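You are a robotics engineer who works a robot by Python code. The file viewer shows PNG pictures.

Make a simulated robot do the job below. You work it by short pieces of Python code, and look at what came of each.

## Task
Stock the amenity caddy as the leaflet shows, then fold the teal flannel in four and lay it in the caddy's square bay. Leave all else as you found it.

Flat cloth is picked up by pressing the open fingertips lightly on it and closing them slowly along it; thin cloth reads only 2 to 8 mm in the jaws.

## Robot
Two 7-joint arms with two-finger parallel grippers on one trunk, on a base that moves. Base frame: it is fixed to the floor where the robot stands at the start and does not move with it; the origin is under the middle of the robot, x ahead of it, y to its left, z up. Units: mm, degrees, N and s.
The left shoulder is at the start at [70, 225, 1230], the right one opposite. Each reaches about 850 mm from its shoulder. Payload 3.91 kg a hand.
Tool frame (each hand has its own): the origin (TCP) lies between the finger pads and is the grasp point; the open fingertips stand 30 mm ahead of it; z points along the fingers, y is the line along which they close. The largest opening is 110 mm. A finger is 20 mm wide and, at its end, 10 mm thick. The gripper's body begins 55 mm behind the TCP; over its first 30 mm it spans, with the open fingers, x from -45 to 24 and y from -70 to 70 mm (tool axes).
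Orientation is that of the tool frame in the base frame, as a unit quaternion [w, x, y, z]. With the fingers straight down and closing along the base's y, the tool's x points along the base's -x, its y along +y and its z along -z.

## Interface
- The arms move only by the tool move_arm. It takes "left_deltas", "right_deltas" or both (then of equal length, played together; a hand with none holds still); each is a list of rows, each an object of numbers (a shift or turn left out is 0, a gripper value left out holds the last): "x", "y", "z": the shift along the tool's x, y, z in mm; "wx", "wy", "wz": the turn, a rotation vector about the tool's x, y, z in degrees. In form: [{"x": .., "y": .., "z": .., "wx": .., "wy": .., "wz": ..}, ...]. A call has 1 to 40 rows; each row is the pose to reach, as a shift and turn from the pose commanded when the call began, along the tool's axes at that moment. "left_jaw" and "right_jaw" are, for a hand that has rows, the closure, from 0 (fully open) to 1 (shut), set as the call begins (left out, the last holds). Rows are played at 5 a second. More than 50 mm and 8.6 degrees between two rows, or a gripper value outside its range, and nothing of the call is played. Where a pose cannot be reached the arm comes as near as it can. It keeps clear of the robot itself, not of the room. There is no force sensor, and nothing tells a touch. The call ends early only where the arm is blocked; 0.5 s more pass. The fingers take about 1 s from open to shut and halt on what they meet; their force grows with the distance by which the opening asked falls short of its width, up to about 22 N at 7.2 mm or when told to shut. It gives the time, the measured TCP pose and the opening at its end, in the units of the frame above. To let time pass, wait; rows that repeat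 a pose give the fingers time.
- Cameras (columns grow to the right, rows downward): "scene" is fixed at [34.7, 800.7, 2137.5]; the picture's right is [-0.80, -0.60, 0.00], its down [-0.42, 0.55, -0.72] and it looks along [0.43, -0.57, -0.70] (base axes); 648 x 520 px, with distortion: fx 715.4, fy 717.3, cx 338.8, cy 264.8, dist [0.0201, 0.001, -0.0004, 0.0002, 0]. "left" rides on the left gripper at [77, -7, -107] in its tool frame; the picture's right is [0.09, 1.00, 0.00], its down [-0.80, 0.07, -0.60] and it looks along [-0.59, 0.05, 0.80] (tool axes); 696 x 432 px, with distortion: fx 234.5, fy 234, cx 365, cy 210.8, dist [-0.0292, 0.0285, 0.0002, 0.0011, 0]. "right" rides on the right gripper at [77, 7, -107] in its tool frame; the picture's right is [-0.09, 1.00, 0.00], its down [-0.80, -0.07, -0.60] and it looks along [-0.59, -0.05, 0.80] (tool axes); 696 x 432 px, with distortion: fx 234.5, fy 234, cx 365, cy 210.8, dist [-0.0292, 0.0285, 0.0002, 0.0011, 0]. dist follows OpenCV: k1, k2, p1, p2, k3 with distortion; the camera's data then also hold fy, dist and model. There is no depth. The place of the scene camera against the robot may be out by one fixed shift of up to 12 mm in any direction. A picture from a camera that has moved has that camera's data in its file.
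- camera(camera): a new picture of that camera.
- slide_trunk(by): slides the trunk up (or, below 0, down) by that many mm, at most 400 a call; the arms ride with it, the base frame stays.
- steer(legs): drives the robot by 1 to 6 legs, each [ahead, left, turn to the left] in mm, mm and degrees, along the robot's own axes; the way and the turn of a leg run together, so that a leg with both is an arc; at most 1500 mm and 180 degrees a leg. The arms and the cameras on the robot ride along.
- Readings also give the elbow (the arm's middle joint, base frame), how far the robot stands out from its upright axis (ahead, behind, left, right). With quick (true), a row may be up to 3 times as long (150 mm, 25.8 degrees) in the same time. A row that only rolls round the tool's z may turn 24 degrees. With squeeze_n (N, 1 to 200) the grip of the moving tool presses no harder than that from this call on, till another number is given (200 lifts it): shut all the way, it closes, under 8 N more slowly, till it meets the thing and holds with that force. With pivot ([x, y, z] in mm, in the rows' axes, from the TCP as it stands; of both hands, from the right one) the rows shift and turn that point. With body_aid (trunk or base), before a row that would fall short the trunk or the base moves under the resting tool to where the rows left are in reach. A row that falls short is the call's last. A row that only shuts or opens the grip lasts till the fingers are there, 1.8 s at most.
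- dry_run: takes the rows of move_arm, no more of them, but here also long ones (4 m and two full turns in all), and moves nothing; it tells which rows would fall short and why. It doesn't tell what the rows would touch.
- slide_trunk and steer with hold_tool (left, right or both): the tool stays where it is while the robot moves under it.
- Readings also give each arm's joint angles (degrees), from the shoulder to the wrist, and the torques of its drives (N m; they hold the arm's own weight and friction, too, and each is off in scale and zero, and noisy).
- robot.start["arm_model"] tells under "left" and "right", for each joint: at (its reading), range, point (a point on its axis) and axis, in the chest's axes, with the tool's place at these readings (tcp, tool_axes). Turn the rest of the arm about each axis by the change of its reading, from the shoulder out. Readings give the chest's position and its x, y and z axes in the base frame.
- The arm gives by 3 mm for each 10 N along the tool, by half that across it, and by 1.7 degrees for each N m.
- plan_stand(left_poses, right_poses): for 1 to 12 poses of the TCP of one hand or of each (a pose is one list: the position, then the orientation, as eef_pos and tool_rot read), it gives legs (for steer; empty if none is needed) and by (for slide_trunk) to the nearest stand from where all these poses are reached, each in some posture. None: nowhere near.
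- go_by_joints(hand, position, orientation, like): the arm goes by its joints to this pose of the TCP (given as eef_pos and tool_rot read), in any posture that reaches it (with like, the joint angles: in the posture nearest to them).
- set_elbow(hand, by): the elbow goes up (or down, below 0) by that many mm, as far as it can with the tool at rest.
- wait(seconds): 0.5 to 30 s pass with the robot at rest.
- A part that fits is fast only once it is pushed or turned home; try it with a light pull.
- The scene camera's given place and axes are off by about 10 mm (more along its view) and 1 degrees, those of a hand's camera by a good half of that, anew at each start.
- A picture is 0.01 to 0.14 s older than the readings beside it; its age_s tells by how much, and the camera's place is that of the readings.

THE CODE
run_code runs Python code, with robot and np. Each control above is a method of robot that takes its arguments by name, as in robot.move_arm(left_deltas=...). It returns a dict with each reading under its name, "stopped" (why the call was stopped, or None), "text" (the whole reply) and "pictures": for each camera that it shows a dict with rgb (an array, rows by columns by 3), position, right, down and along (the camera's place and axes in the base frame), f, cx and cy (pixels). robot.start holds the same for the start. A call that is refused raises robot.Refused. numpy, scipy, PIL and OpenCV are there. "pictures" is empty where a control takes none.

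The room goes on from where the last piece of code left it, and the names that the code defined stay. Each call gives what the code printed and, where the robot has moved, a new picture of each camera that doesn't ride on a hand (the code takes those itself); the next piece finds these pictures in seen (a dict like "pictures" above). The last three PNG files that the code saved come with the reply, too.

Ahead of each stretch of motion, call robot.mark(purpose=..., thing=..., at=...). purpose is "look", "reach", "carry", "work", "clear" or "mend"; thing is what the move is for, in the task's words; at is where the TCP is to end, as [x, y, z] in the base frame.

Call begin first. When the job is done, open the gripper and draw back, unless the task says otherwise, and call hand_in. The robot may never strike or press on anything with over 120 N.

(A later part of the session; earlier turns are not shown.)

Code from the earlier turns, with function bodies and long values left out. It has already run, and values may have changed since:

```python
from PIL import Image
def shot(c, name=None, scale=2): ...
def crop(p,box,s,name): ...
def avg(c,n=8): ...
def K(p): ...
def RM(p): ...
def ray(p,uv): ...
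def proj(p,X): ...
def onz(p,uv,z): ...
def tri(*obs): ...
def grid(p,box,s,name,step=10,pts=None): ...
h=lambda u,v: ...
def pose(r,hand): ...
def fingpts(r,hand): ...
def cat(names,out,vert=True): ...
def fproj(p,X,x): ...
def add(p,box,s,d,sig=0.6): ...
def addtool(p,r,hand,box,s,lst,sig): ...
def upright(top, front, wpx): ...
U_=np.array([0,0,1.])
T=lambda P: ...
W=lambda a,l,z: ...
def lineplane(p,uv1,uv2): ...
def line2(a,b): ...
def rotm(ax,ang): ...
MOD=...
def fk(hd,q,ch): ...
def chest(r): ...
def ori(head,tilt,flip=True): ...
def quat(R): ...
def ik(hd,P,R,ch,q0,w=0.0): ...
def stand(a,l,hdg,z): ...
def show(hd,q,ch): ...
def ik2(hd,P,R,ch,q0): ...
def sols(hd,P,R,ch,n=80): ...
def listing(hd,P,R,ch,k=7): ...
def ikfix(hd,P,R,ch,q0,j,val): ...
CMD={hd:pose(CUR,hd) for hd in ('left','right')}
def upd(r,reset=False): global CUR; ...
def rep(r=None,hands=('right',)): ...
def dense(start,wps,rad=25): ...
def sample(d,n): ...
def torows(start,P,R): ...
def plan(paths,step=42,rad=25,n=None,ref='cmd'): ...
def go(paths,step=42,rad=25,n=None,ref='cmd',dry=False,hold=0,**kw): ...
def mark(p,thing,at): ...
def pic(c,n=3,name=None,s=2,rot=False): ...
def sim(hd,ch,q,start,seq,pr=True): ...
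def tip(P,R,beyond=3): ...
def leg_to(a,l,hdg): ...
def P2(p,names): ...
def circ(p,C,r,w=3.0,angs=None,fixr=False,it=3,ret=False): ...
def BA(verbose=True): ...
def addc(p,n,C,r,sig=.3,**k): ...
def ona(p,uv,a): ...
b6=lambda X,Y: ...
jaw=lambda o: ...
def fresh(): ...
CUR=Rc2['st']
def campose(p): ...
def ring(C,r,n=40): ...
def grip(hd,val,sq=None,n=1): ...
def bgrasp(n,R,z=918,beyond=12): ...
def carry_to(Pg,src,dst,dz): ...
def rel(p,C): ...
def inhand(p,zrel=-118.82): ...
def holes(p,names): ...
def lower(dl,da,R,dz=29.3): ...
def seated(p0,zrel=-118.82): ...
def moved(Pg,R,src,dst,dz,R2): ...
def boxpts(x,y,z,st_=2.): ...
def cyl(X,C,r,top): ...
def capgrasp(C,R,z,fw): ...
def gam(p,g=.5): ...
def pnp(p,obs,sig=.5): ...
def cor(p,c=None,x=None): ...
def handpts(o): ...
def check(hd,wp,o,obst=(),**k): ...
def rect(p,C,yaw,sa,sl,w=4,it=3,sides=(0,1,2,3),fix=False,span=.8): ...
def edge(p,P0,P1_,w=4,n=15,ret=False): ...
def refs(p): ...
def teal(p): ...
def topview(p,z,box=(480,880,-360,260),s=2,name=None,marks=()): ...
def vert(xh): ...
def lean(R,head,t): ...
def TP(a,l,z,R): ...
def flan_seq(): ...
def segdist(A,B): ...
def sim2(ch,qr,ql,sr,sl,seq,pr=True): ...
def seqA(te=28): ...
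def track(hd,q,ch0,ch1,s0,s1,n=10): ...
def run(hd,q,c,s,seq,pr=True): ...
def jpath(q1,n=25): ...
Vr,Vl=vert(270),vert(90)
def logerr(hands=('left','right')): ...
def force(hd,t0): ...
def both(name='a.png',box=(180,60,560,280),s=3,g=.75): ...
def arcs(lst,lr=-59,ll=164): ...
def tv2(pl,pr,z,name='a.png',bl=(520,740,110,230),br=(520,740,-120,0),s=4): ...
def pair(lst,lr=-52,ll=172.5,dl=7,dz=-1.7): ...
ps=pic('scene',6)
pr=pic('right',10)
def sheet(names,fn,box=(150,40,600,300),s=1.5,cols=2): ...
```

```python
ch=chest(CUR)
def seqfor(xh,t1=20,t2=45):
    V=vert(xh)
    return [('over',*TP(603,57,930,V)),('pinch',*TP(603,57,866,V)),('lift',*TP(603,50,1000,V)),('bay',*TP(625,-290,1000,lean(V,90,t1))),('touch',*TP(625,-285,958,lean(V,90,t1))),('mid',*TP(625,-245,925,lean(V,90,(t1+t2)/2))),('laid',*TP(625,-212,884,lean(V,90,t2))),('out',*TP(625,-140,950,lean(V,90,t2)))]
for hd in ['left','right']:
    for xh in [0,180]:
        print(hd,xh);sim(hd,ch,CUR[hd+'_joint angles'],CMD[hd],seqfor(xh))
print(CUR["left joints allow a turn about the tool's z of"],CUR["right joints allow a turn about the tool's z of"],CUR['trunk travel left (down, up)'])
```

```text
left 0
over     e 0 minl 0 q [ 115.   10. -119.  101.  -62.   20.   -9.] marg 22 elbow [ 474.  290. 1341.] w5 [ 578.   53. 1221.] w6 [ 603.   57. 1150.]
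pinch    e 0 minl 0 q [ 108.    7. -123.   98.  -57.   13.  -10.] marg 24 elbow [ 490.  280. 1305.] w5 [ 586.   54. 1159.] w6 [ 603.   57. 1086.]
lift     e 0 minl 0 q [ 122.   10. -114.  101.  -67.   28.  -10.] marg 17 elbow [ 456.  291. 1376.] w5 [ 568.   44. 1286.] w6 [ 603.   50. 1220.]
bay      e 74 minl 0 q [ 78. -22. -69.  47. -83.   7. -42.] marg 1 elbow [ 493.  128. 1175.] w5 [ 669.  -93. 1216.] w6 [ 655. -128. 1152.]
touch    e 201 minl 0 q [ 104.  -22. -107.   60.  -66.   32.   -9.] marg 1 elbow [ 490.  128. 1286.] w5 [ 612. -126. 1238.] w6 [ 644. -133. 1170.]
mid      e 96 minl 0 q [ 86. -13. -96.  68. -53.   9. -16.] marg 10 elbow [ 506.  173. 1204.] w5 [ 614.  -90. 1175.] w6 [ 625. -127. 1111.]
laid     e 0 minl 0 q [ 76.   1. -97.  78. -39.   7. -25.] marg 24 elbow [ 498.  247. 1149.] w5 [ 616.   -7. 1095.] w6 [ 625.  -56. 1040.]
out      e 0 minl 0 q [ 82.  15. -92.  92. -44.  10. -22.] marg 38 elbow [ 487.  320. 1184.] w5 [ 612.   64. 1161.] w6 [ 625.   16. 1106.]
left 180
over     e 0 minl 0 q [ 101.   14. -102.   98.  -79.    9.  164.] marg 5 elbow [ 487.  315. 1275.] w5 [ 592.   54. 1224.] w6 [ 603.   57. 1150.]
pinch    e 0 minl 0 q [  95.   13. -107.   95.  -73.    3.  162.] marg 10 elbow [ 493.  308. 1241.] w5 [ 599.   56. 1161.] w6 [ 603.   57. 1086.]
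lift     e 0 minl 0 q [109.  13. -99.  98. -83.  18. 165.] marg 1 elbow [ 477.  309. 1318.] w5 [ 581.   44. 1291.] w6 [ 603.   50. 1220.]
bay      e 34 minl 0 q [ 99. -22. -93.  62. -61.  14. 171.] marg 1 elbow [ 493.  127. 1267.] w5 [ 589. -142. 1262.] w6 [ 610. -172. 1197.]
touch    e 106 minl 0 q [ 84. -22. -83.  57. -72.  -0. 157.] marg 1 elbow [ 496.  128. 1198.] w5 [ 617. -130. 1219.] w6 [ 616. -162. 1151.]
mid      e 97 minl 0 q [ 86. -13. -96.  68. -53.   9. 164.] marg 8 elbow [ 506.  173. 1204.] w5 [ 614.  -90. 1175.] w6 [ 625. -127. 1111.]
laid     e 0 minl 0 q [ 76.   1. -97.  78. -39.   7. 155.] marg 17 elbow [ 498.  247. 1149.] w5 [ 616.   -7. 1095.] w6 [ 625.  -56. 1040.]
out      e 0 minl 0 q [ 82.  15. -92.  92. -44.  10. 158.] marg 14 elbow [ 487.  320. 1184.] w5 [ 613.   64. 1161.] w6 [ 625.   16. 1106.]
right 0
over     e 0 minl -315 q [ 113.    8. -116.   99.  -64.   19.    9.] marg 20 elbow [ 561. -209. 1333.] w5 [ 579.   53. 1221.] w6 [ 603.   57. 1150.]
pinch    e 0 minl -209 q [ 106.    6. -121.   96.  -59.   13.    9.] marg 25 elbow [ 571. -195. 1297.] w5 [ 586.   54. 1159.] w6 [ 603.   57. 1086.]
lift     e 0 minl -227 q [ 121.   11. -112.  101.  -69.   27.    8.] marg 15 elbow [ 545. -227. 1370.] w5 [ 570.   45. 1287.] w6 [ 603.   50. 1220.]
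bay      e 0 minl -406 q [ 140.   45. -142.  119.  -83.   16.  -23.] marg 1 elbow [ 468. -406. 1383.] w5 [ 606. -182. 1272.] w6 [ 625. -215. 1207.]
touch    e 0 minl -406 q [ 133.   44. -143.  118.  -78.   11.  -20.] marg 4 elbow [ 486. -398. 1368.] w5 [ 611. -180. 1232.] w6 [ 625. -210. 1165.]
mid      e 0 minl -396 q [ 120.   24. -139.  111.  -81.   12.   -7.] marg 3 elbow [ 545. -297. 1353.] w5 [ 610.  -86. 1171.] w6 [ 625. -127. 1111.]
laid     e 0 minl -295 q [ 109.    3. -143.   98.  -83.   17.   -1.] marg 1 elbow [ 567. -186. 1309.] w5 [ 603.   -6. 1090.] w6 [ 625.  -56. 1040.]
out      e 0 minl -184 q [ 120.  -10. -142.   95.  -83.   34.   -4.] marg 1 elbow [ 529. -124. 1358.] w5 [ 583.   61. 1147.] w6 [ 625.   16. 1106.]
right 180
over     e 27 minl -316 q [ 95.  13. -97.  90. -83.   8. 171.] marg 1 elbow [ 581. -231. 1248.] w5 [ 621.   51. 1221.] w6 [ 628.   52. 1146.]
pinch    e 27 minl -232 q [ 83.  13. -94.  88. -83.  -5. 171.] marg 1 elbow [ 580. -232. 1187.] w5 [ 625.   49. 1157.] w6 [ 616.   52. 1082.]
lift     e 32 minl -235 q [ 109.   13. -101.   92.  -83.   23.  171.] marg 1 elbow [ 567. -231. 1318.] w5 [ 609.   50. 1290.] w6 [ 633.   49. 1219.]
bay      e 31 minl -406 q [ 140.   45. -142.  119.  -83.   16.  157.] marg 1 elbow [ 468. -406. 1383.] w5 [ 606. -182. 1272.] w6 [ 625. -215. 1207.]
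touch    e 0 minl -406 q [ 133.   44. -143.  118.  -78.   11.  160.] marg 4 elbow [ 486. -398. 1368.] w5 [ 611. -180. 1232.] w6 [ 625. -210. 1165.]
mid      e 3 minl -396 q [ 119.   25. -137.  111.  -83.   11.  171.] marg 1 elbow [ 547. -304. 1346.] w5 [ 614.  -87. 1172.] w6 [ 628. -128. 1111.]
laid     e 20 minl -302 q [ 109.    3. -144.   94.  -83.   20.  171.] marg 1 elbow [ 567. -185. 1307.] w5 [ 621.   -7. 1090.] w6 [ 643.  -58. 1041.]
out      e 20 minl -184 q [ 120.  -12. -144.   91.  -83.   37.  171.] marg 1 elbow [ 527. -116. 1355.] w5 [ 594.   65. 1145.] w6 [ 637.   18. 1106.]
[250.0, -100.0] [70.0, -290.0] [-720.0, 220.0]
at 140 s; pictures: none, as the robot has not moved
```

```python
def simq(hd,ch,q,start,seq):
    lo,hi=MOD[hd]['rng'].T;out=[]
    for nm,P,R in seq:
        Ps,Rs=sample(dense(start,[(P,R)]),12);worst=0;emin=0;mm=99
        for p,r_ in zip(Ps,Rs):
            q,e=ik(hd,p,r_,ch,q);worst=max(worst,e);emin=min(emin,T(fk(hd,q,ch)[2][3])[1]);mm=min(mm,np.min(np.minimum(q-lo,hi-q)))
        out.append(f'{nm}:e{worst:.0f},m{mm:.0f},l{emin:.0f}');start=(P,R)
    return ' '.join(out),q
def trunkq(hd,dz):
    # trunk slides with the tool held
    q=np.array(CUR[hd+'_joint angles'],float)
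    for s in np.linspace(0,dz,8):
        q,e=ik(hd,*CMD[hd],(ch[0]+s*U_,ch[1]),q)
    return q
for dz in [-60,0,60,120,180]:
    c2=(ch[0]+dz*U_,ch[1])
    for hd,xh in [('right',0),('left',0),('left',180)]:
        # trunk slides with arms riding
        st=(CMD[hd][0]+dz*U_,CMD[hd][1])
        s,q=simq(hd,c2,np.array(CUR[hd+'_joint angles'],float),st,seqfor(xh));print(dz,hd,xh,s)
```

```text
-60 right 0 over:e0,m14,l-315 pinch:e0,m15,l-219 lift:e0,m10,l-233 bay:e4,m1,l-392 touch:e3,m1,l-393 mid:e0,m1,l-389 laid:e0,m1,l-293 out:e0,m1,l-187
-60 left 0 over:e0,m16,l0 pinch:e0,m18,l0 lift:e0,m12,l0 bay:e104,m1,l0 touch:e110,m1,l0 mid:e61,m1,l0 laid:e0,m11,l0 out:e0,m25,l0
-60 left 180 over:e0,m1,l0 pinch:e0,m1,l0 lift:e0,m1,l0 bay:e35,m1,l0 touch:e35,m1,l0 mid:e30,m1,l0 laid:e0,m2,l0 out:e0,m6,l0
0 right 0 over:e0,m14,l-315 pinch:e0,m20,l-209 lift:e0,m15,l-227 bay:e0,m1,l-406 touch:e0,m1,l-406 mid:e0,m3,l-396 laid:e0,m1,l-294 out:e0,m1,l-184
0 left 0 over:e0,m17,l0 pinch:e0,m22,l0 lift:e0,m17,l0 bay:e98,m1,l0 touch:e209,m1,l0 mid:e73,m1,l0 laid:e0,m10,l0 out:e0,m25,l0
0 left 180 over:e0,m5,l0 pinch:e0,m5,l0 lift:e0,m1,l0 bay:e34,m1,l0 touch:e128,m1,l0 mid:e48,m1,l0 laid:e0,m9,l0 out:e0,m14,l0
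60 right 0 over:e0,m14,l-314 pinch:e0,m21,l-195 lift:e0,m20,l-217 bay:e0,m2,l-398 touch:e0,m2,l-398 mid:e0,m2,l-384 laid:e0,m1,l-280 out:e0,m1,l-180
60 left 0 over:e0,m17,l0 pinch:e0,m19,l0 lift:e0,m19,l0 bay:e117,m1,l0 touch:e209,m1,l0 mid:e85,m1,l0 laid:e0,m9,l0 out:e0,m23,l0
60 left 180 over:e0,m9,l0 pinch:e0,m9,l0 lift:e0,m3,l0 bay:e179,m1,l0 touch:e152,m1,l0 mid:e61,m1,l0 laid:e0,m9,l0 out:e0,m23,l0
120 right 0 over:e0,m14,l-314 pinch:e0,m16,l-179 lift:e0,m16,l-203 bay:e0,m1,l-387 touch:e0,m1,l-386 mid:e0,m1,l-371 laid:e0,m3,l-267 out:e0,m1,l-172
120 left 0 over:e0,m17,l0 pinch:e0,m14,l0 lift:e0,m15,l0 bay:e121,m1,l0 touch:e183,m1,l0 mid:e176,m1,l0 laid:e0,m7,l0 out:e0,m20,l0
120 left 180 over:e0,m13,l0 pinch:e0,m13,l0 lift:e0,m6,l0 bay:e151,m1,l0 touch:e142,m1,l0 mid:e96,m1,l0 laid:e0,m7,l0 out:e0,m20,l0
180 right 0 over:e0,m14,l-314 pinch:e0,m11,l-161 lift:e0,m11,l-186 bay:e0,m1,l-374 touch:e0,m1,l-374 mid:e0,m1,l-356 laid:e0,m1,l-254 out:e0,m1,l-160
180 left 0 over:e0,m14,l0 pinch:e0,m10,l0 lift:e0,m10,l0 bay:e215,m1,l0 touch:e246,m1,l0 mid:e197,m1,l0 laid:e0,m3,l0 out:e0,m14,l0
180 left 180 over:e0,m17,l0 pinch:e0,m18,l0 lift:e0,m10,l0 bay:e137,m1,l0 touch:e215,m1,l0 mid:e176,m1,l0 laid:e0,m3,l0 out:e0,m14,l0
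at 140 s; pictures: none, as the robot has not moved
```

```python
V0=vert(0)
RLp=lean(vert(100),120,20)
wr=[TP(532,-45,915,Vr),TP(603,57,925,V0)]
wl=[TP(520,185,925,Vl),TP(420,290,960,RLp)]
sim('left',ch,CUR['left_joint angles'],CMD['left'],[('a',*wl[0]),('park',*wl[1])])
sim('right',ch,CUR['right_joint angles'],CMD['right'],[('a',*wr[0]),('over',*wr[1])])
go({'right':wr,'left':wl},dry=True);
```

```text
a        e 0 minl 0 q [ 113.   41. -116.  125.  -71.    7.   72.] marg 13 elbow [ 399.  430. 1307.] w5 [ 511.  182. 1219.] w6 [ 520.  185. 1145.]
park     e 5 minl 0 q [ 122.  105. -115.  143.  -83.   11.   42.] marg 1 elbow [ 117.  497. 1185.] w5 [ 368.  370. 1237.] w6 [ 387.  359. 1166.]
a        e 0 minl -317 q [ 106.   29. -110.  125.  -72.    5.  103.] marg 12 elbow [ 561. -317. 1294.] w5 [ 525.  -47. 1210.] w6 [ 532.  -45. 1135.]
over     e 0 minl -315 q [ 113.    8. -117.   99.  -63.   19.    9.] marg 21 elbow [ 562. -208. 1331.] w5 [ 579.   53. 1216.] w6 [ 603.   57. 1145.]
15 rows: left hand would fall short: row 14, 15 (row 14: joint 4, 5 at its end (1 is at the shoulder); short by 12.0 mm and 2.0 degrees; the last pose is in reach with the trunk moved by 50.0 mm; with body_aid the robot looks for a place from which the rows are in reach)
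at 140 s; pictures: scene
```

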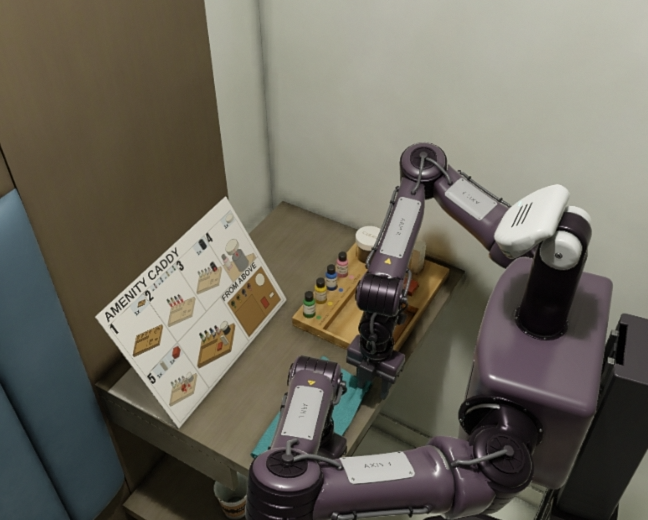

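```python
for a_,l_,z_,t_ in [(540,300,925,25),(550,290,925,35),(520,320,915,20)]:
    RLp=lean(Vl,90,t_)
    wl=[TP(535,195,915,lean(Vl,90,6)),TP(a_,l_,z_,RLp)]
    sim('left',ch,CUR['left_joint angles'],CMD['left'],[('a',*wl[0]),('park',*wl[1])])
```

```text
a        e 0 minl 0 q [ 111.   47. -118.  122.  -67.    8.   64.] marg 17 elbow [ 379.  451. 1293.] w5 [ 525.  221. 1208.] w6 [ 535.  218. 1134.]
park     e 0 minl 0 q [ 113.   72. -123.  111.  -65.   25.   31.] marg 19 elbow [ 267.  506. 1257.] w5 [ 524.  397. 1198.] w6 [ 540.  393. 1124.]
a        e 0 minl 0 q [ 111.   47. -118.  122.  -67.    8.   64.] marg 17 elbow [ 379.  451. 1293.] w5 [ 525.  221. 1208.] w6 [ 535.  218. 1134.]
park     e 0 minl 0 q [ 110.   72. -123.  105.  -60.   34.   28.] marg 24 elbow [ 268.  507. 1250.] w5 [ 531.  421. 1177.] w6 [ 550.  416. 1105.]
a        e 0 minl 0 q [ 111.   47. -118.  122.  -67.    8.   64.] marg 17 elbow [ 379.  451. 1293.] w5 [ 525.  221. 1208.] w6 [ 535.  218. 1134.]
park     e 0 minl 0 q [ 115.   75. -124.  114.  -69.   19.   29.] marg 15 elbow [ 251.  509. 1253.] w5 [ 508.  399. 1196.] w6 [ 520.  395. 1122.]
at 140 s; pictures: none, as the robot has not moved
```

```python
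RLp=lean(Vl,90,25)
wl=[TP(535,195,915,lean(Vl,90,6)),TP(540,295,925,RLp)]
mark('reach','teal flannel',wr[-1][0])
go({'right':wr,'left':wl},right_jaw=jaw(90),squeeze_n=200)
H0=pic('right',8);HS=pic('scene',6)
grid(gam(H0,.7),(60,20,660,300),2,'a.png',20)
topview(gam(H0,.7),868.5,(490,720,-130,240),3,'b.png')
topview(gam(HS,.7),868.5,(490,720,-130,240),3,'c.png')
```

```text
right T [603.9  57.2 955.3] err [0.9 0.2 0.3] [-0.2 -0.  -0.1] open 90.3 q [114.4, 7.1, -118.3, 99.7, -61.5, 19.7, 10.8] elbow [ 557. -207. 1339.]
left T [537.2 308.5 952.5] err [-2.8  0.8  0.3] [-0.1  0.1  0.1] open 49.6 q [112.0, 73.0, -120.5, 112.2, -66.2, 24.1, 31.3] elbow [ 263.  506. 1254.]
 t 144.0 stopped None out [538.0, 265.0, 582.0, 307.0] base [177.2, 0.5, 16.1] chest z 1224.4
at 144 s; pictures: scene, a.png, b.png, c.png
```

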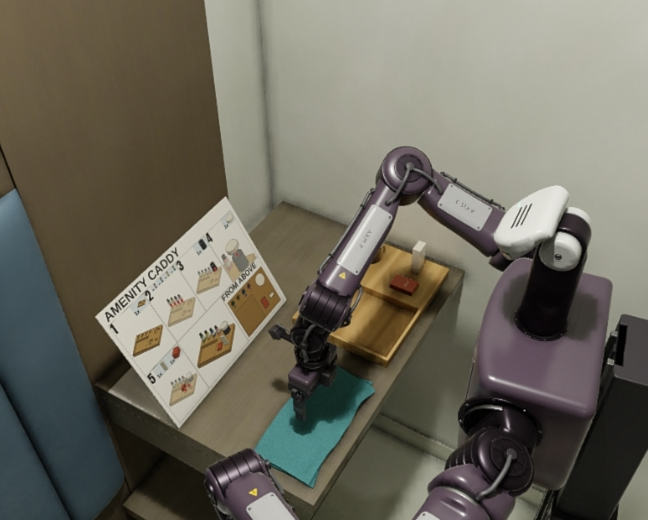

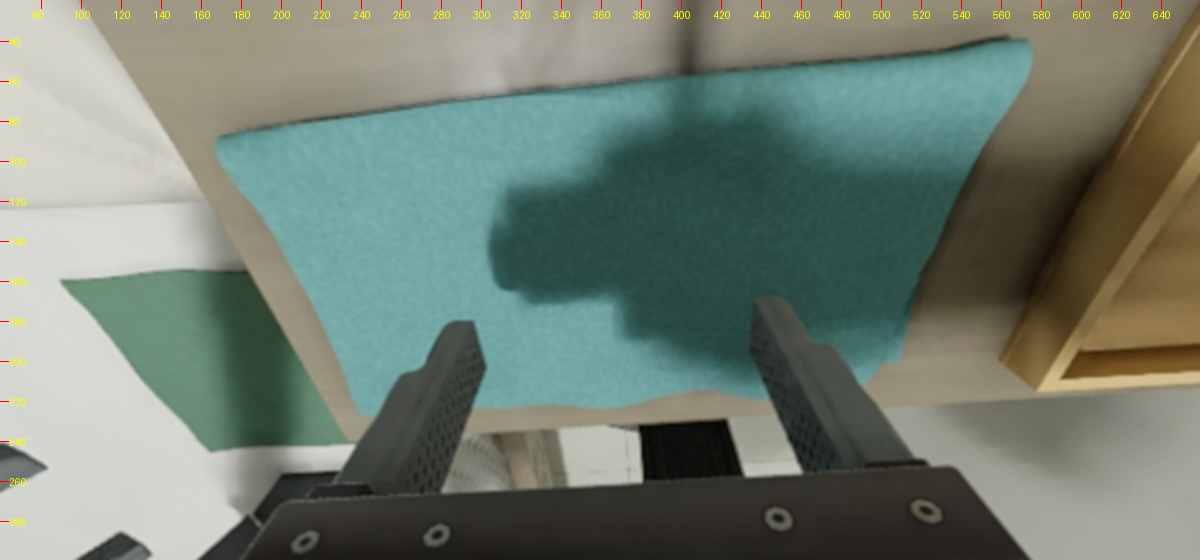

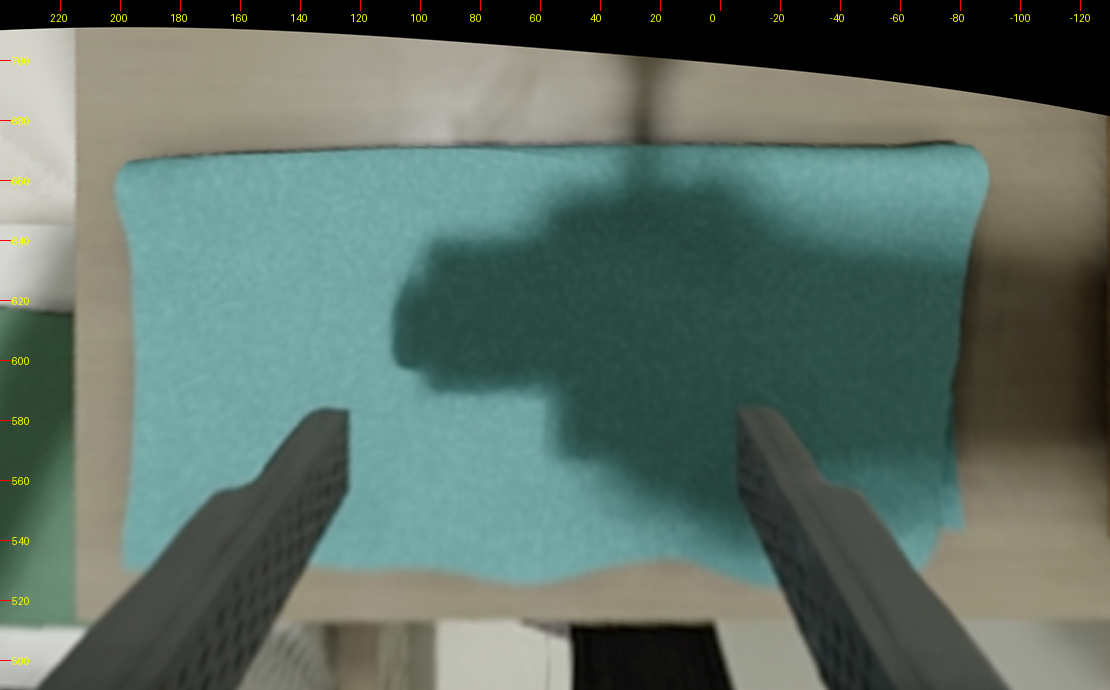

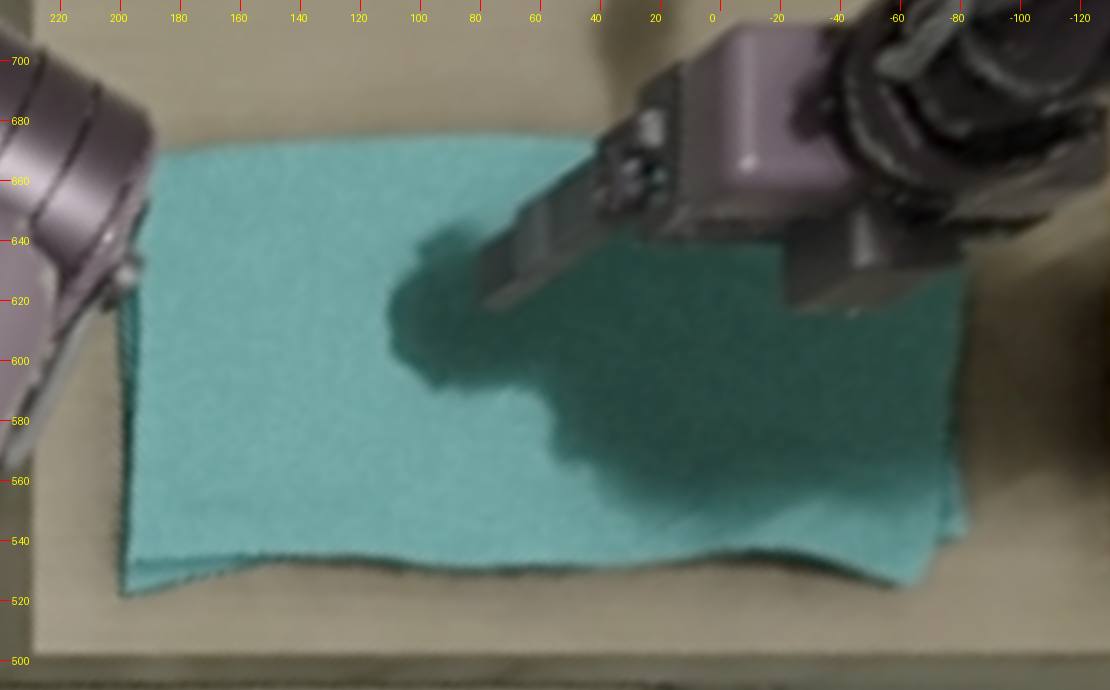

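```python
HL=pic('left',8)
grid(gam(HL,.7),(220,100,520,300),4,'a.png',20)
grid(gam(HS,.7),(240,350,400,500),7,'b.png',20)
im=np.array(topview(H0,868.5,(490,720,-130,240),3)).astype(float)
m=(im[...,1]-im[...,0]>.18*im[...,1])&(im[...,2]>im[...,0]*1.1)
for a_ in [660,640,620,600,590]:
    r_=m[int((720-a_)*3)];x=np.where(r_)[0];print(a_,240-x.min()/3,-(x.max()+1)/3+240,240-(x.min()+x.max()+1)/6)
for l_ in [190,120,90,57,20,0,-70]:
    c_=m[:,int((240-l_)*3)];y=np.where(c_)[0];print('l',l_,720-y.min()/3,720-(y.max()+1)/3)
tq0=np.array(CUR['right_joint torques']);print(tq0)
```

```text
660 201.66666666666666 -89.66666666666669 56.0
640 197.66666666666666 -84.0 56.83333333333334
620 196.0 -81.0 57.5
600 236.33333333333334 -79.33333333333331 78.5
590 240.0 -77.66666666666669 81.16666666666666
l 190 667.0 529.0
l 120 670.6666666666666 530.0
l 90 671.3333333333334 529.3333333333334
l 57 671.6666666666666 526.0
l 20 672.0 533.3333333333334
l 0 672.0 528.6666666666666
l -70 672.0 534.3333333333334
[16.96  1.99  6.42 -3.16 -0.08 -0.13  0.07]
at 144 s; pictures: a.png, b.png
```

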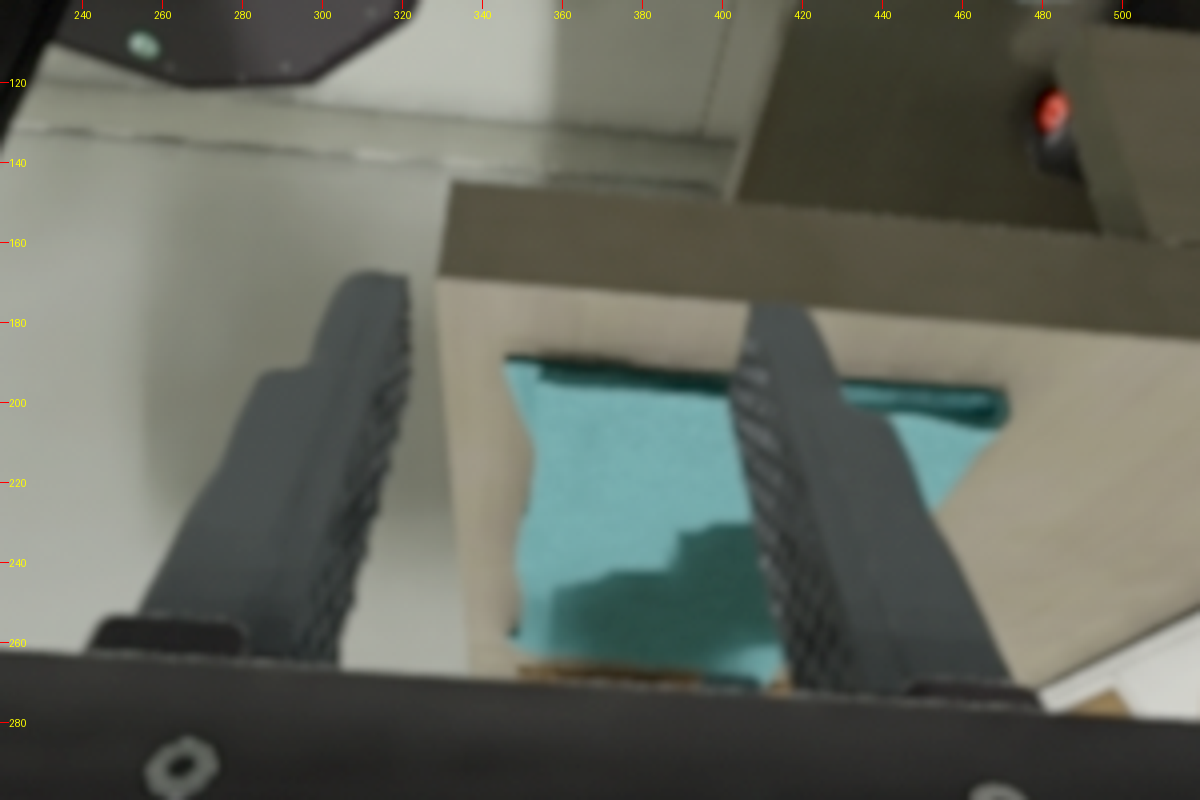

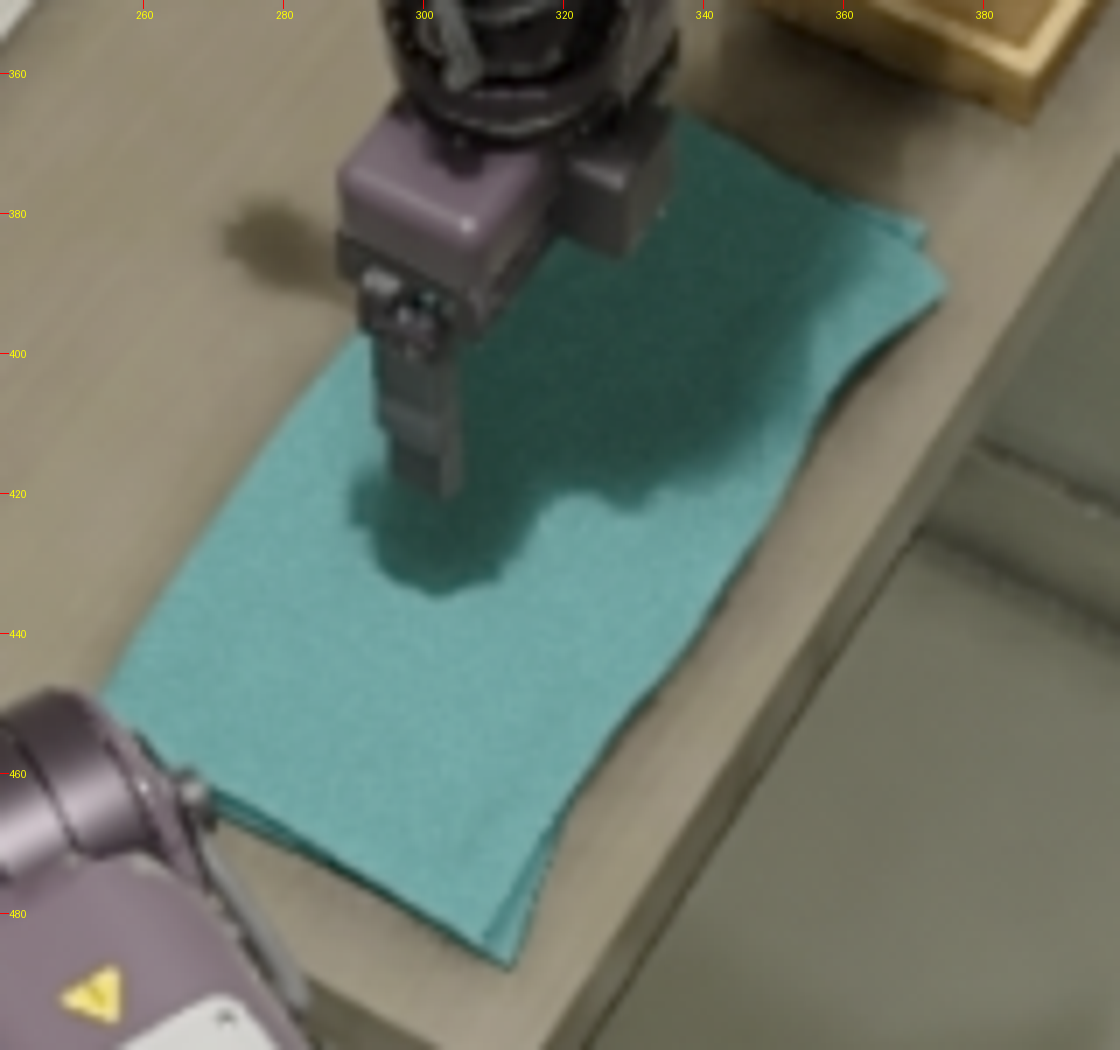

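```python
PA,PL=606,57.3
w=[TP(PA,PL,880,V0),TP(PA,PL,865.3,V0)]
mark('reach','teal flannel',w[-1][0])
go({'right':w},n=6)
print(force('right',tq0))
H1=pic('right',5);grid(gam(H1,.7),(100,0,640,290),2,'a.png',20)
```

```text
right T [606.   57.2 896.4] err [ 0.  -0.1  1.1] [-0.2 -0.1 -0.1] open 90.3 q [107.4, 5.1, -122.3, 96.1, -58.0, 13.9, 9.5] elbow [ 570. -194. 1305.]
 t 145.6 stopped None out [540.0, 265.0, 582.0, 297.0] base [177.2, 0.5, 16.1] chest z 1224.5
[ 0.1 -0.4 -3.1]
at 146 s; pictures: scene, a.png
```

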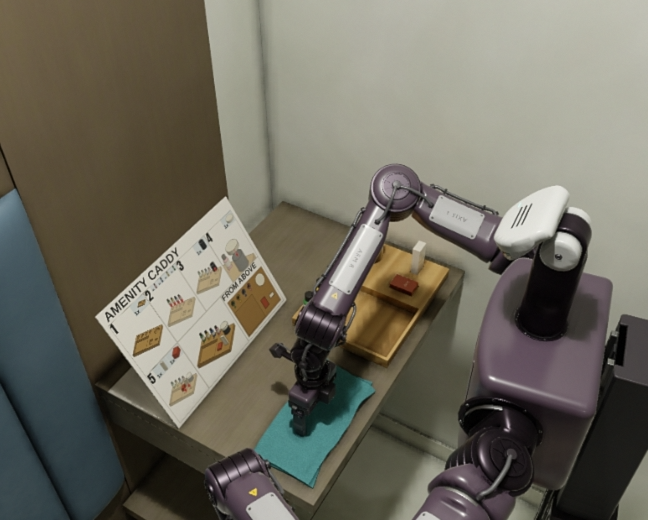

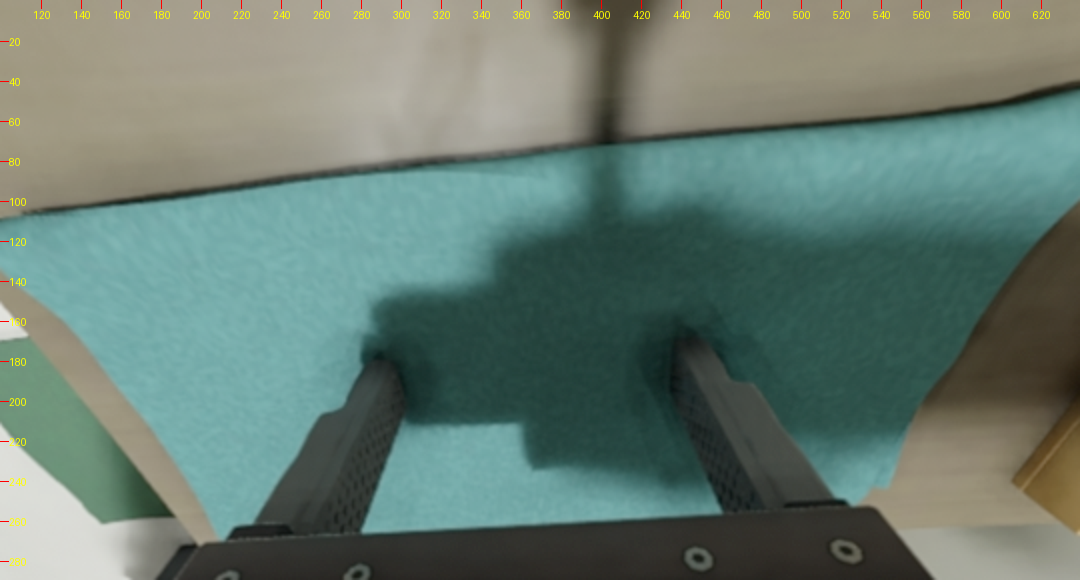

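```python
mark('work','teal flannel',W(PA,PL,894))
go({'right':[TP(PA,PL,864.0,V0)]},n=1,hold=1,right_jaw=jaw(50),squeeze_n=20)
print(force('right',tq0))
H2=pic('right',5);grid(gam(H2,.7),(100,0,640,290),2,'a.png',20)
HS=pic('scene',6);grid(gam(HS,.7),(240,350,400,500),6,'b.png',20)
HL=pic('left',5);grid(gam(HL,.7),(300,150,500,290),5,'c.png',20)
```

```text
right T [605.5  56.4 895.7] err [-0.5 -0.9  1.7] [ 0.  -0.1  0.2] open 49.4 q [107.3, 5.3, -122.3, 96.4, -57.8, 13.5, 9.3] elbow [ 568. -196. 1305.]
 t 146.9 stopped None out [539.0, 265.0, 582.0, 298.0] base [177.2, 0.5, 16.1] chest z 1225.1
[-0.9 -1.8 -5. ]
at 147 s; pictures: scene, a.png, b.png, c.png
```

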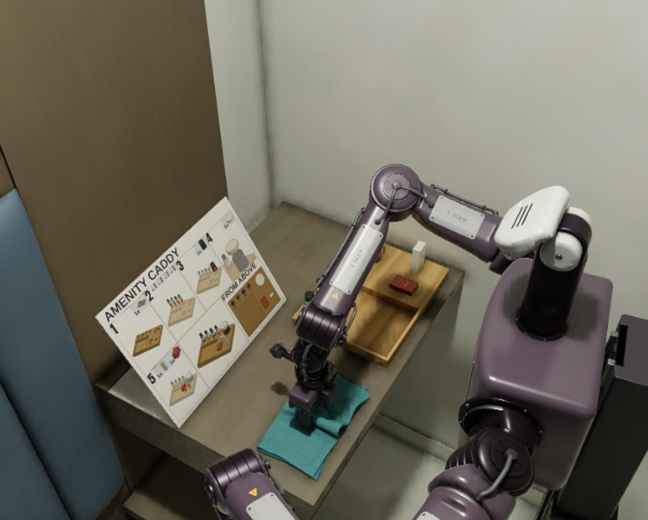

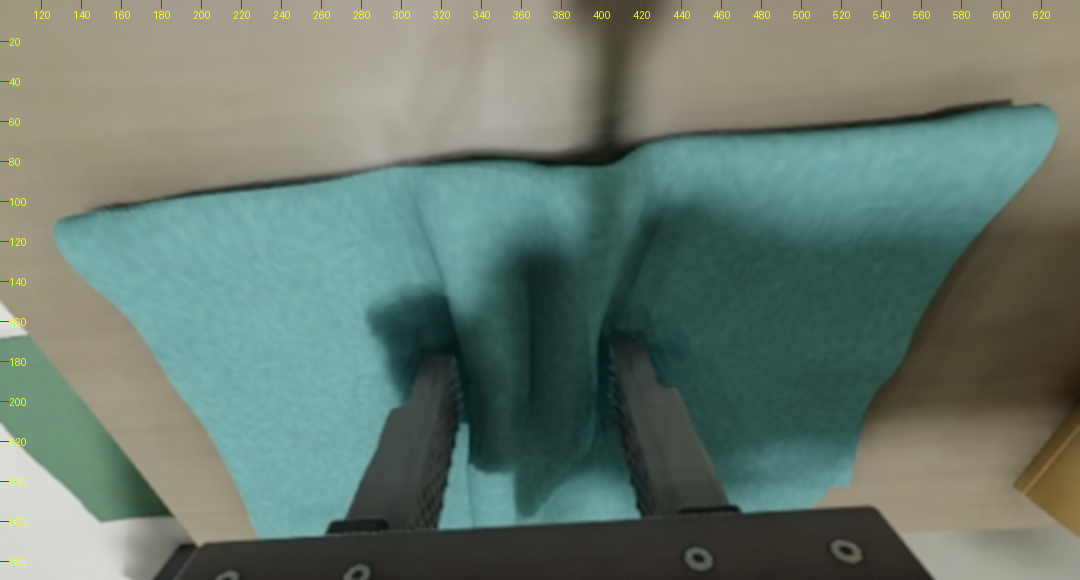

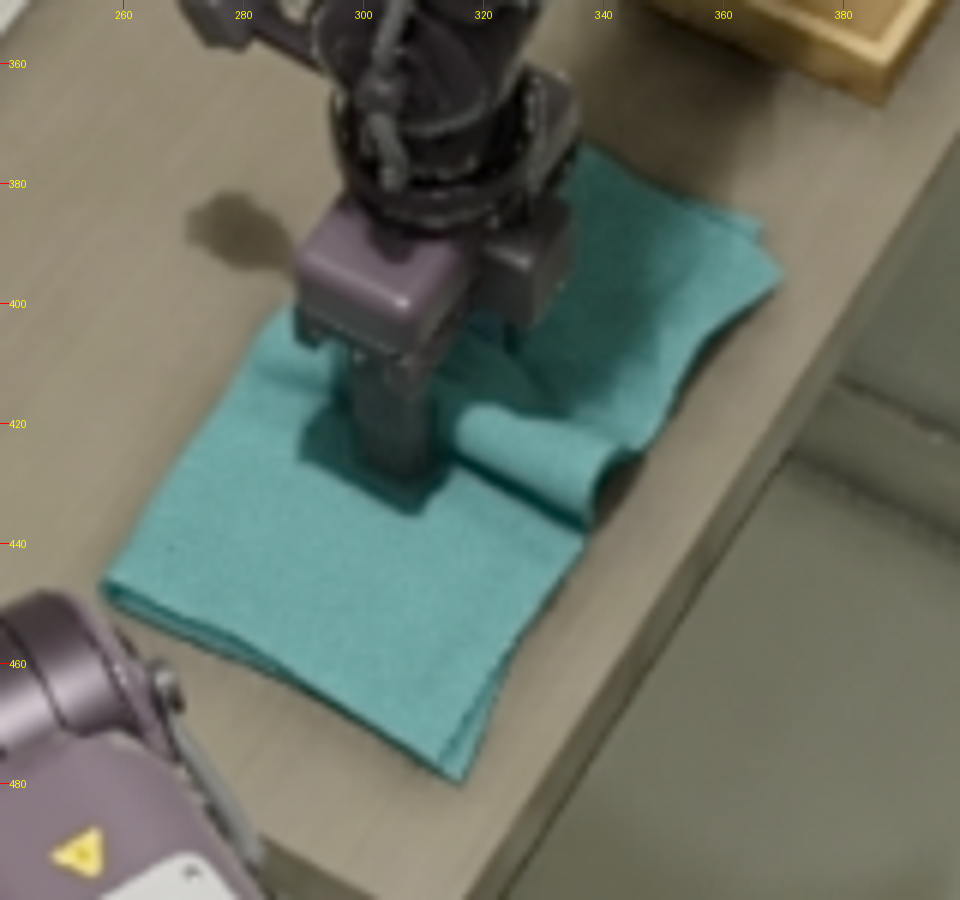

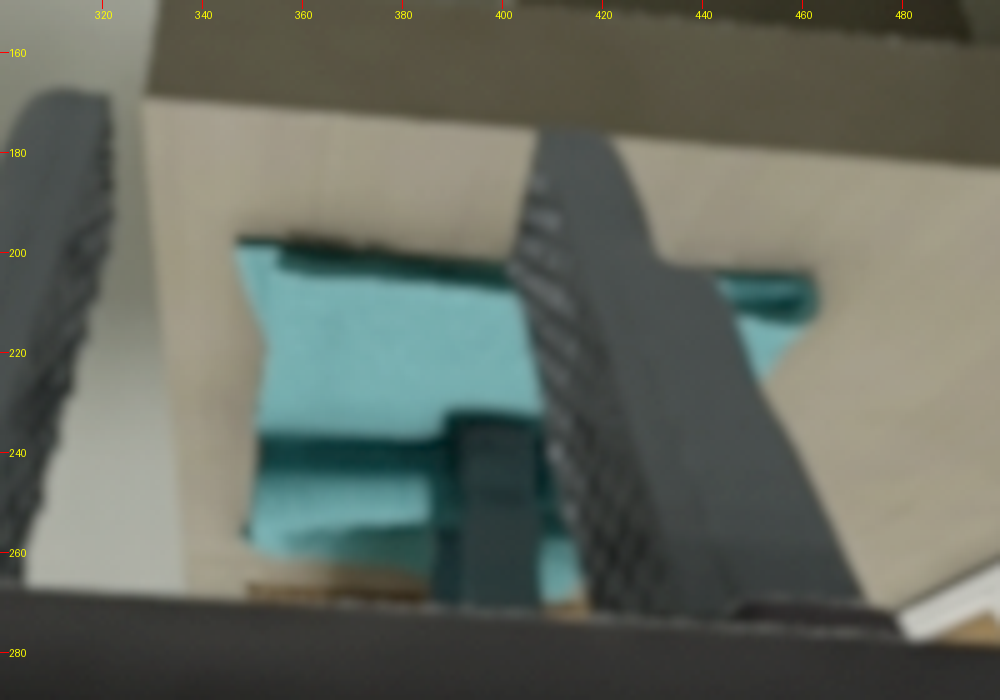

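```python
H2=pic('right',16);HS=pic('scene',16)
def stretch(p,box,s,name,lo=None,hi=None,g=.8):
    x0,y0,x1,y1=box;im=p['rgb'][y0:y1,x0:x1].astype(float);v=im[...,1]
    lo=np.percentile(v,.5) if lo is None else lo;hi=np.percentile(v,99.5) if hi is None else hi
    q=dict(p);q['rgb']=np.repeat((np.clip((p['rgb'][...,1].astype(float)-lo)/(hi-lo),0,1)**g*255).astype(np.uint8)[...,None],3,2);grid(q,box,s,name,10)
stretch(H2,(290,60,450,270),6,'a.png',g=.5)
stretch(HS,(275,385,360,455),13,'b.png',g=.55)
```

```text
at 147 s; pictures: a.png, b.png
```

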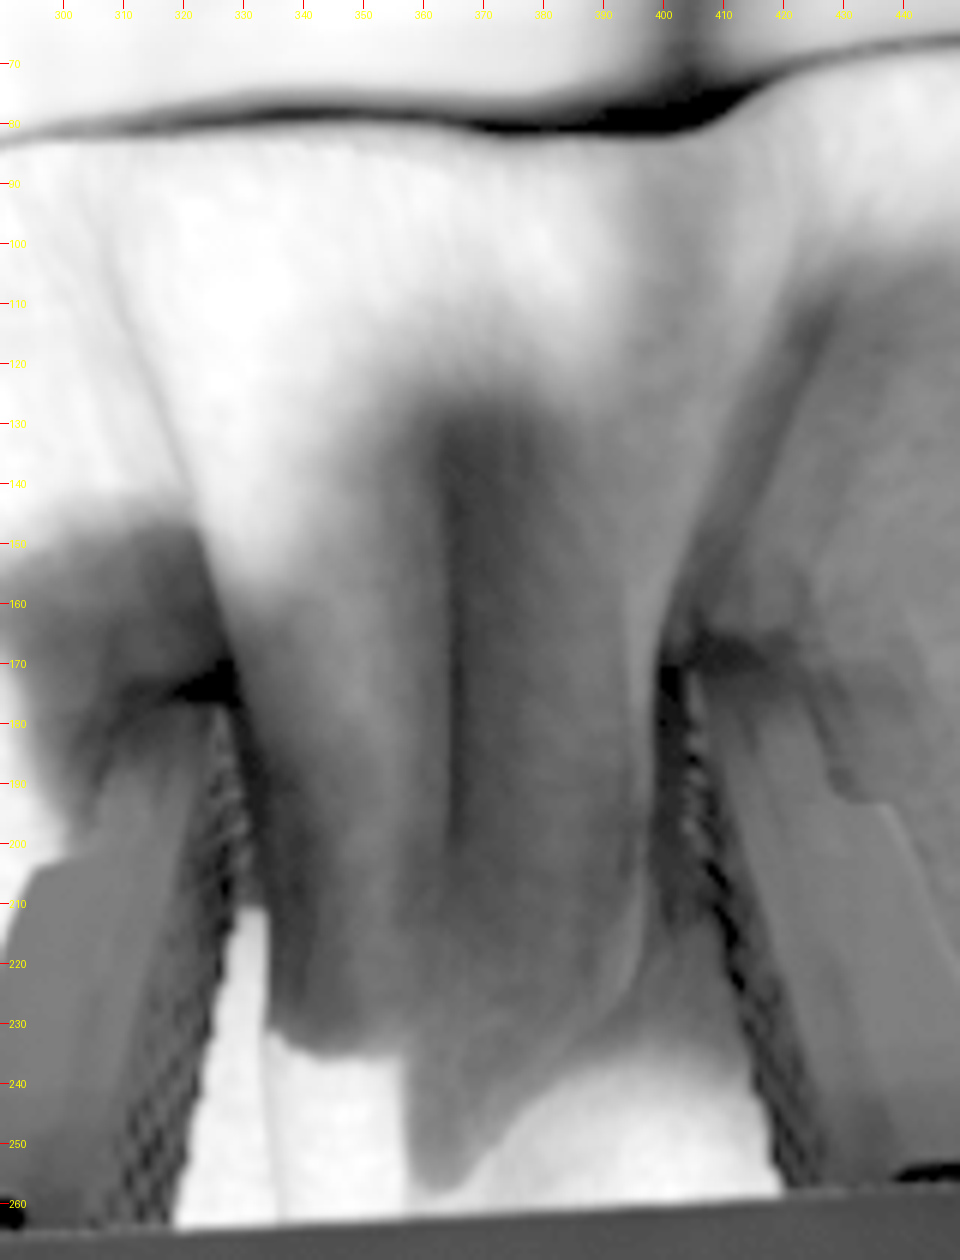

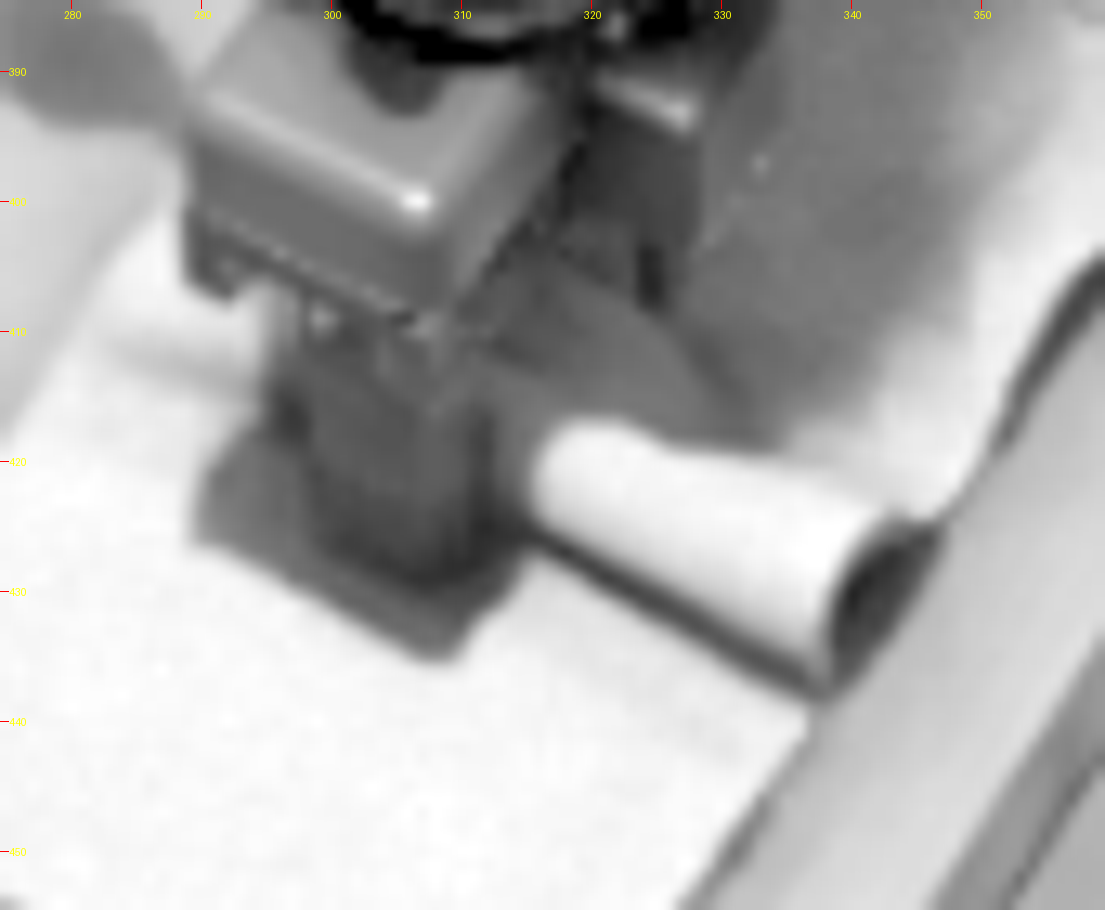

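```python
from scipy.optimize import minimize
import time as _t
def drape(Lg,depth,ks=3000.,h=20.,nx=15,ny=8,seed=0):
    # strip: nx along l, ny along a; unit weight per area; one sheet standing for both layers
    idx=np.arange(nx*ny).reshape(nx,ny);u=(np.arange(nx)-(nx-1)/2)*h;v=(np.arange(ny)-(ny-1)/2)*h
    U,V=np.meshgrid(u,v,indexing='ij');flat=np.c_[U.ravel(),V.ravel(),0*U.ravel()]
    tr=[]
    for i in range(nx-1):
        for j in range(ny-1): tr+=[(idx[i,j],idx[i+1,j],idx[i+1,j+1]),(idx[i,j],idx[i+1,j+1],idx[i,j+1])]
    ed={}
    for t in tr:
        for k in range(3): ed.setdefault(tuple(sorted((t[k],t[(k+1)%3]))),[]).append(t[(k+2)%3])
    E=np.array(list(ed));L0=np.linalg.norm(flat[E[:,0]]-flat[E[:,1]],axis=1);N=nx*ny;Q=np.zeros((N,N))
    cot=lambda a,b:a@b/np.linalg.norm(np.cross(a,b))
    for (a,b),o in ed.items():
        if len(o)<2:continue
        x0,x1,x2,x3=flat[[a,b,o[0],o[1]]];e0=x1-x0;c01=cot(e0,x2-x0);c02=cot(e0,x3-x0);c03=cot(-e0,x2-x1);c04=cot(-e0,x3-x1)
        K=np.array([c03+c04,c01+c02,-c01-c03,-c02-c04]);ii=[a,b,o[0],o[1]];Q[np.ix_(ii,ii)]+=np.outer(K,K)/(h*h)
    B=Lg**3;m=np.zeros(N)
    for t in tr:m[list(t)]+=h*h/6
    X=np.c_[np.sign(flat[:,0])*(3+.04*np.abs(flat[:,0])),flat[:,1],-np.abs(flat[:,0])]
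    fix=(np.abs(flat[:,0])<=depth+1)&(np.abs(flat[:,1])<=11);sg=np.sign(flat[:,0])
    X[~fix]+=np.random.default_rng(seed).normal(0,.5,(int((~fix).sum()),3))
    def f(x):
        Y=X.copy();Y[~fix]=x.reshape(-1,3);d=Y[E[:,0]]-Y[E[:,1]];ln=np.linalg.norm(d,axis=1);s=ln-L0
        QY=Q@Y;pen=np.minimum(Y[:,0]*sg-3,0)*(sg!=0)
        e=.5*ks*(s@s)+.5*B*np.sum(Y*QY)+m@Y[:,2]+.5*ks*pen@pen
        g=B*QY;F=(ks*s/ln)[:,None]*d;np.add.at(g,E[:,0],F);np.add.at(g,E[:,1],-F);g[:,2]+=m;g[:,0]+=ks*pen*sg
        return e/1e4,g[~fix].ravel()/1e4
    r=minimize(f,X[~fix].ravel(),jac=True,method='L-BFGS-B',options=dict(maxiter=6000,maxfun=8000,ftol=1e-14,gtol=1e-6))
    Y=X.copy();Y[~fix]=r.x.reshape(-1,3);return Y.reshape(nx,ny,3)
t0=_t.time()
for ks in [5000.,50000.]:
  for Lg in [12,18,25]:
    for dp in [20,40]:
        Y=drape(Lg,dp,ks);print(ks,Lg,dp,'ridge end droop',Y[7,[0,-1],2].round(),'bottom width',(Y[0,-1,1]-Y[0,0,1]).round(),'splay',Y[:,:,0].min().round(),Y[:,:,0].max().round(),'lowest',Y[...,2].min().round())
print(_t.time()-t0)
```

```text
5000.0 12 20 ridge end droop [-7. -7.] bottom width 120.0 splay -29.0 25.0 lowest -147.0
5000.0 12 40 ridge end droop [-4. -4.] bottom width 131.0 splay -21.0 16.0 lowest -145.0
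5000.0 18 20 ridge end droop [-4. -4.] bottom width 140.0 splay -11.0 11.0 lowest -144.0
5000.0 18 40 ridge end droop [-3. -3.] bottom width 139.0 splay -7.0 7.0 lowest -143.0
5000.0 25 20 ridge end droop [-4. -4.] bottom width 139.0 splay -13.0 13.0 lowest -144.0
5000.0 25 40 ridge end droop [-4. -4.] bottom width 139.0 splay -13.0 13.0 lowest -144.0
50000.0 12 20 ridge end droop [-1. -1.] bottom width 137.0 splay -13.0 13.0 lowest -141.0
50000.0 12 40 ridge end droop [-1. -1.] bottom width 139.0 splay -10.0 10.0 lowest -141.0
50000.0 18 20 ridge end droop [-1. -1.] bottom width 140.0 splay -5.0 5.0 lowest -141.0
50000.0 18 40 ridge end droop [-1. -1.] bottom width 140.0 splay -7.0 7.0 lowest -140.0
50000.0 25 20 ridge end droop [-1. -1.] bottom width 140.0 splay -7.0 7.0 lowest -141.0
50000.0 25 40 ridge end droop [-1. -1.] bottom width 140.0 splay -7.0 7.0 lowest -140.0
8.268213510513306
at 147 s; pictures: none, as the robot has not moved
```

```python
mark('mend','teal flannel',W(PA,PL,894))
grip('right',jaw(68),20)
print(force('right',tq0))
H3=pic('right',10);HS=pic('scene',10)
stretch(H3,(270,60,470,270),5,'a.png',g=.5)
stretch(HS,(275,385,360,455),11,'b.png',g=.55)
```

```text
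right T [605.1  56.7 896. ] err [-0.9 -0.6  2. ] [ 0.  -0.1  0.1] open 66.8 q [107.3, 5.2, -122.2, 96.5, -57.8, 13.5, 9.5] elbow [ 568. -196. 1305.]
 t 147.6 stopped None out [539.0, 265.0, 582.0, 298.0] base [177.2, 0.5, 16.1] chest z 1225.0
[-1.5 -0.9 -3.9]
at 148 s; pictures: scene, a.png, b.png
```

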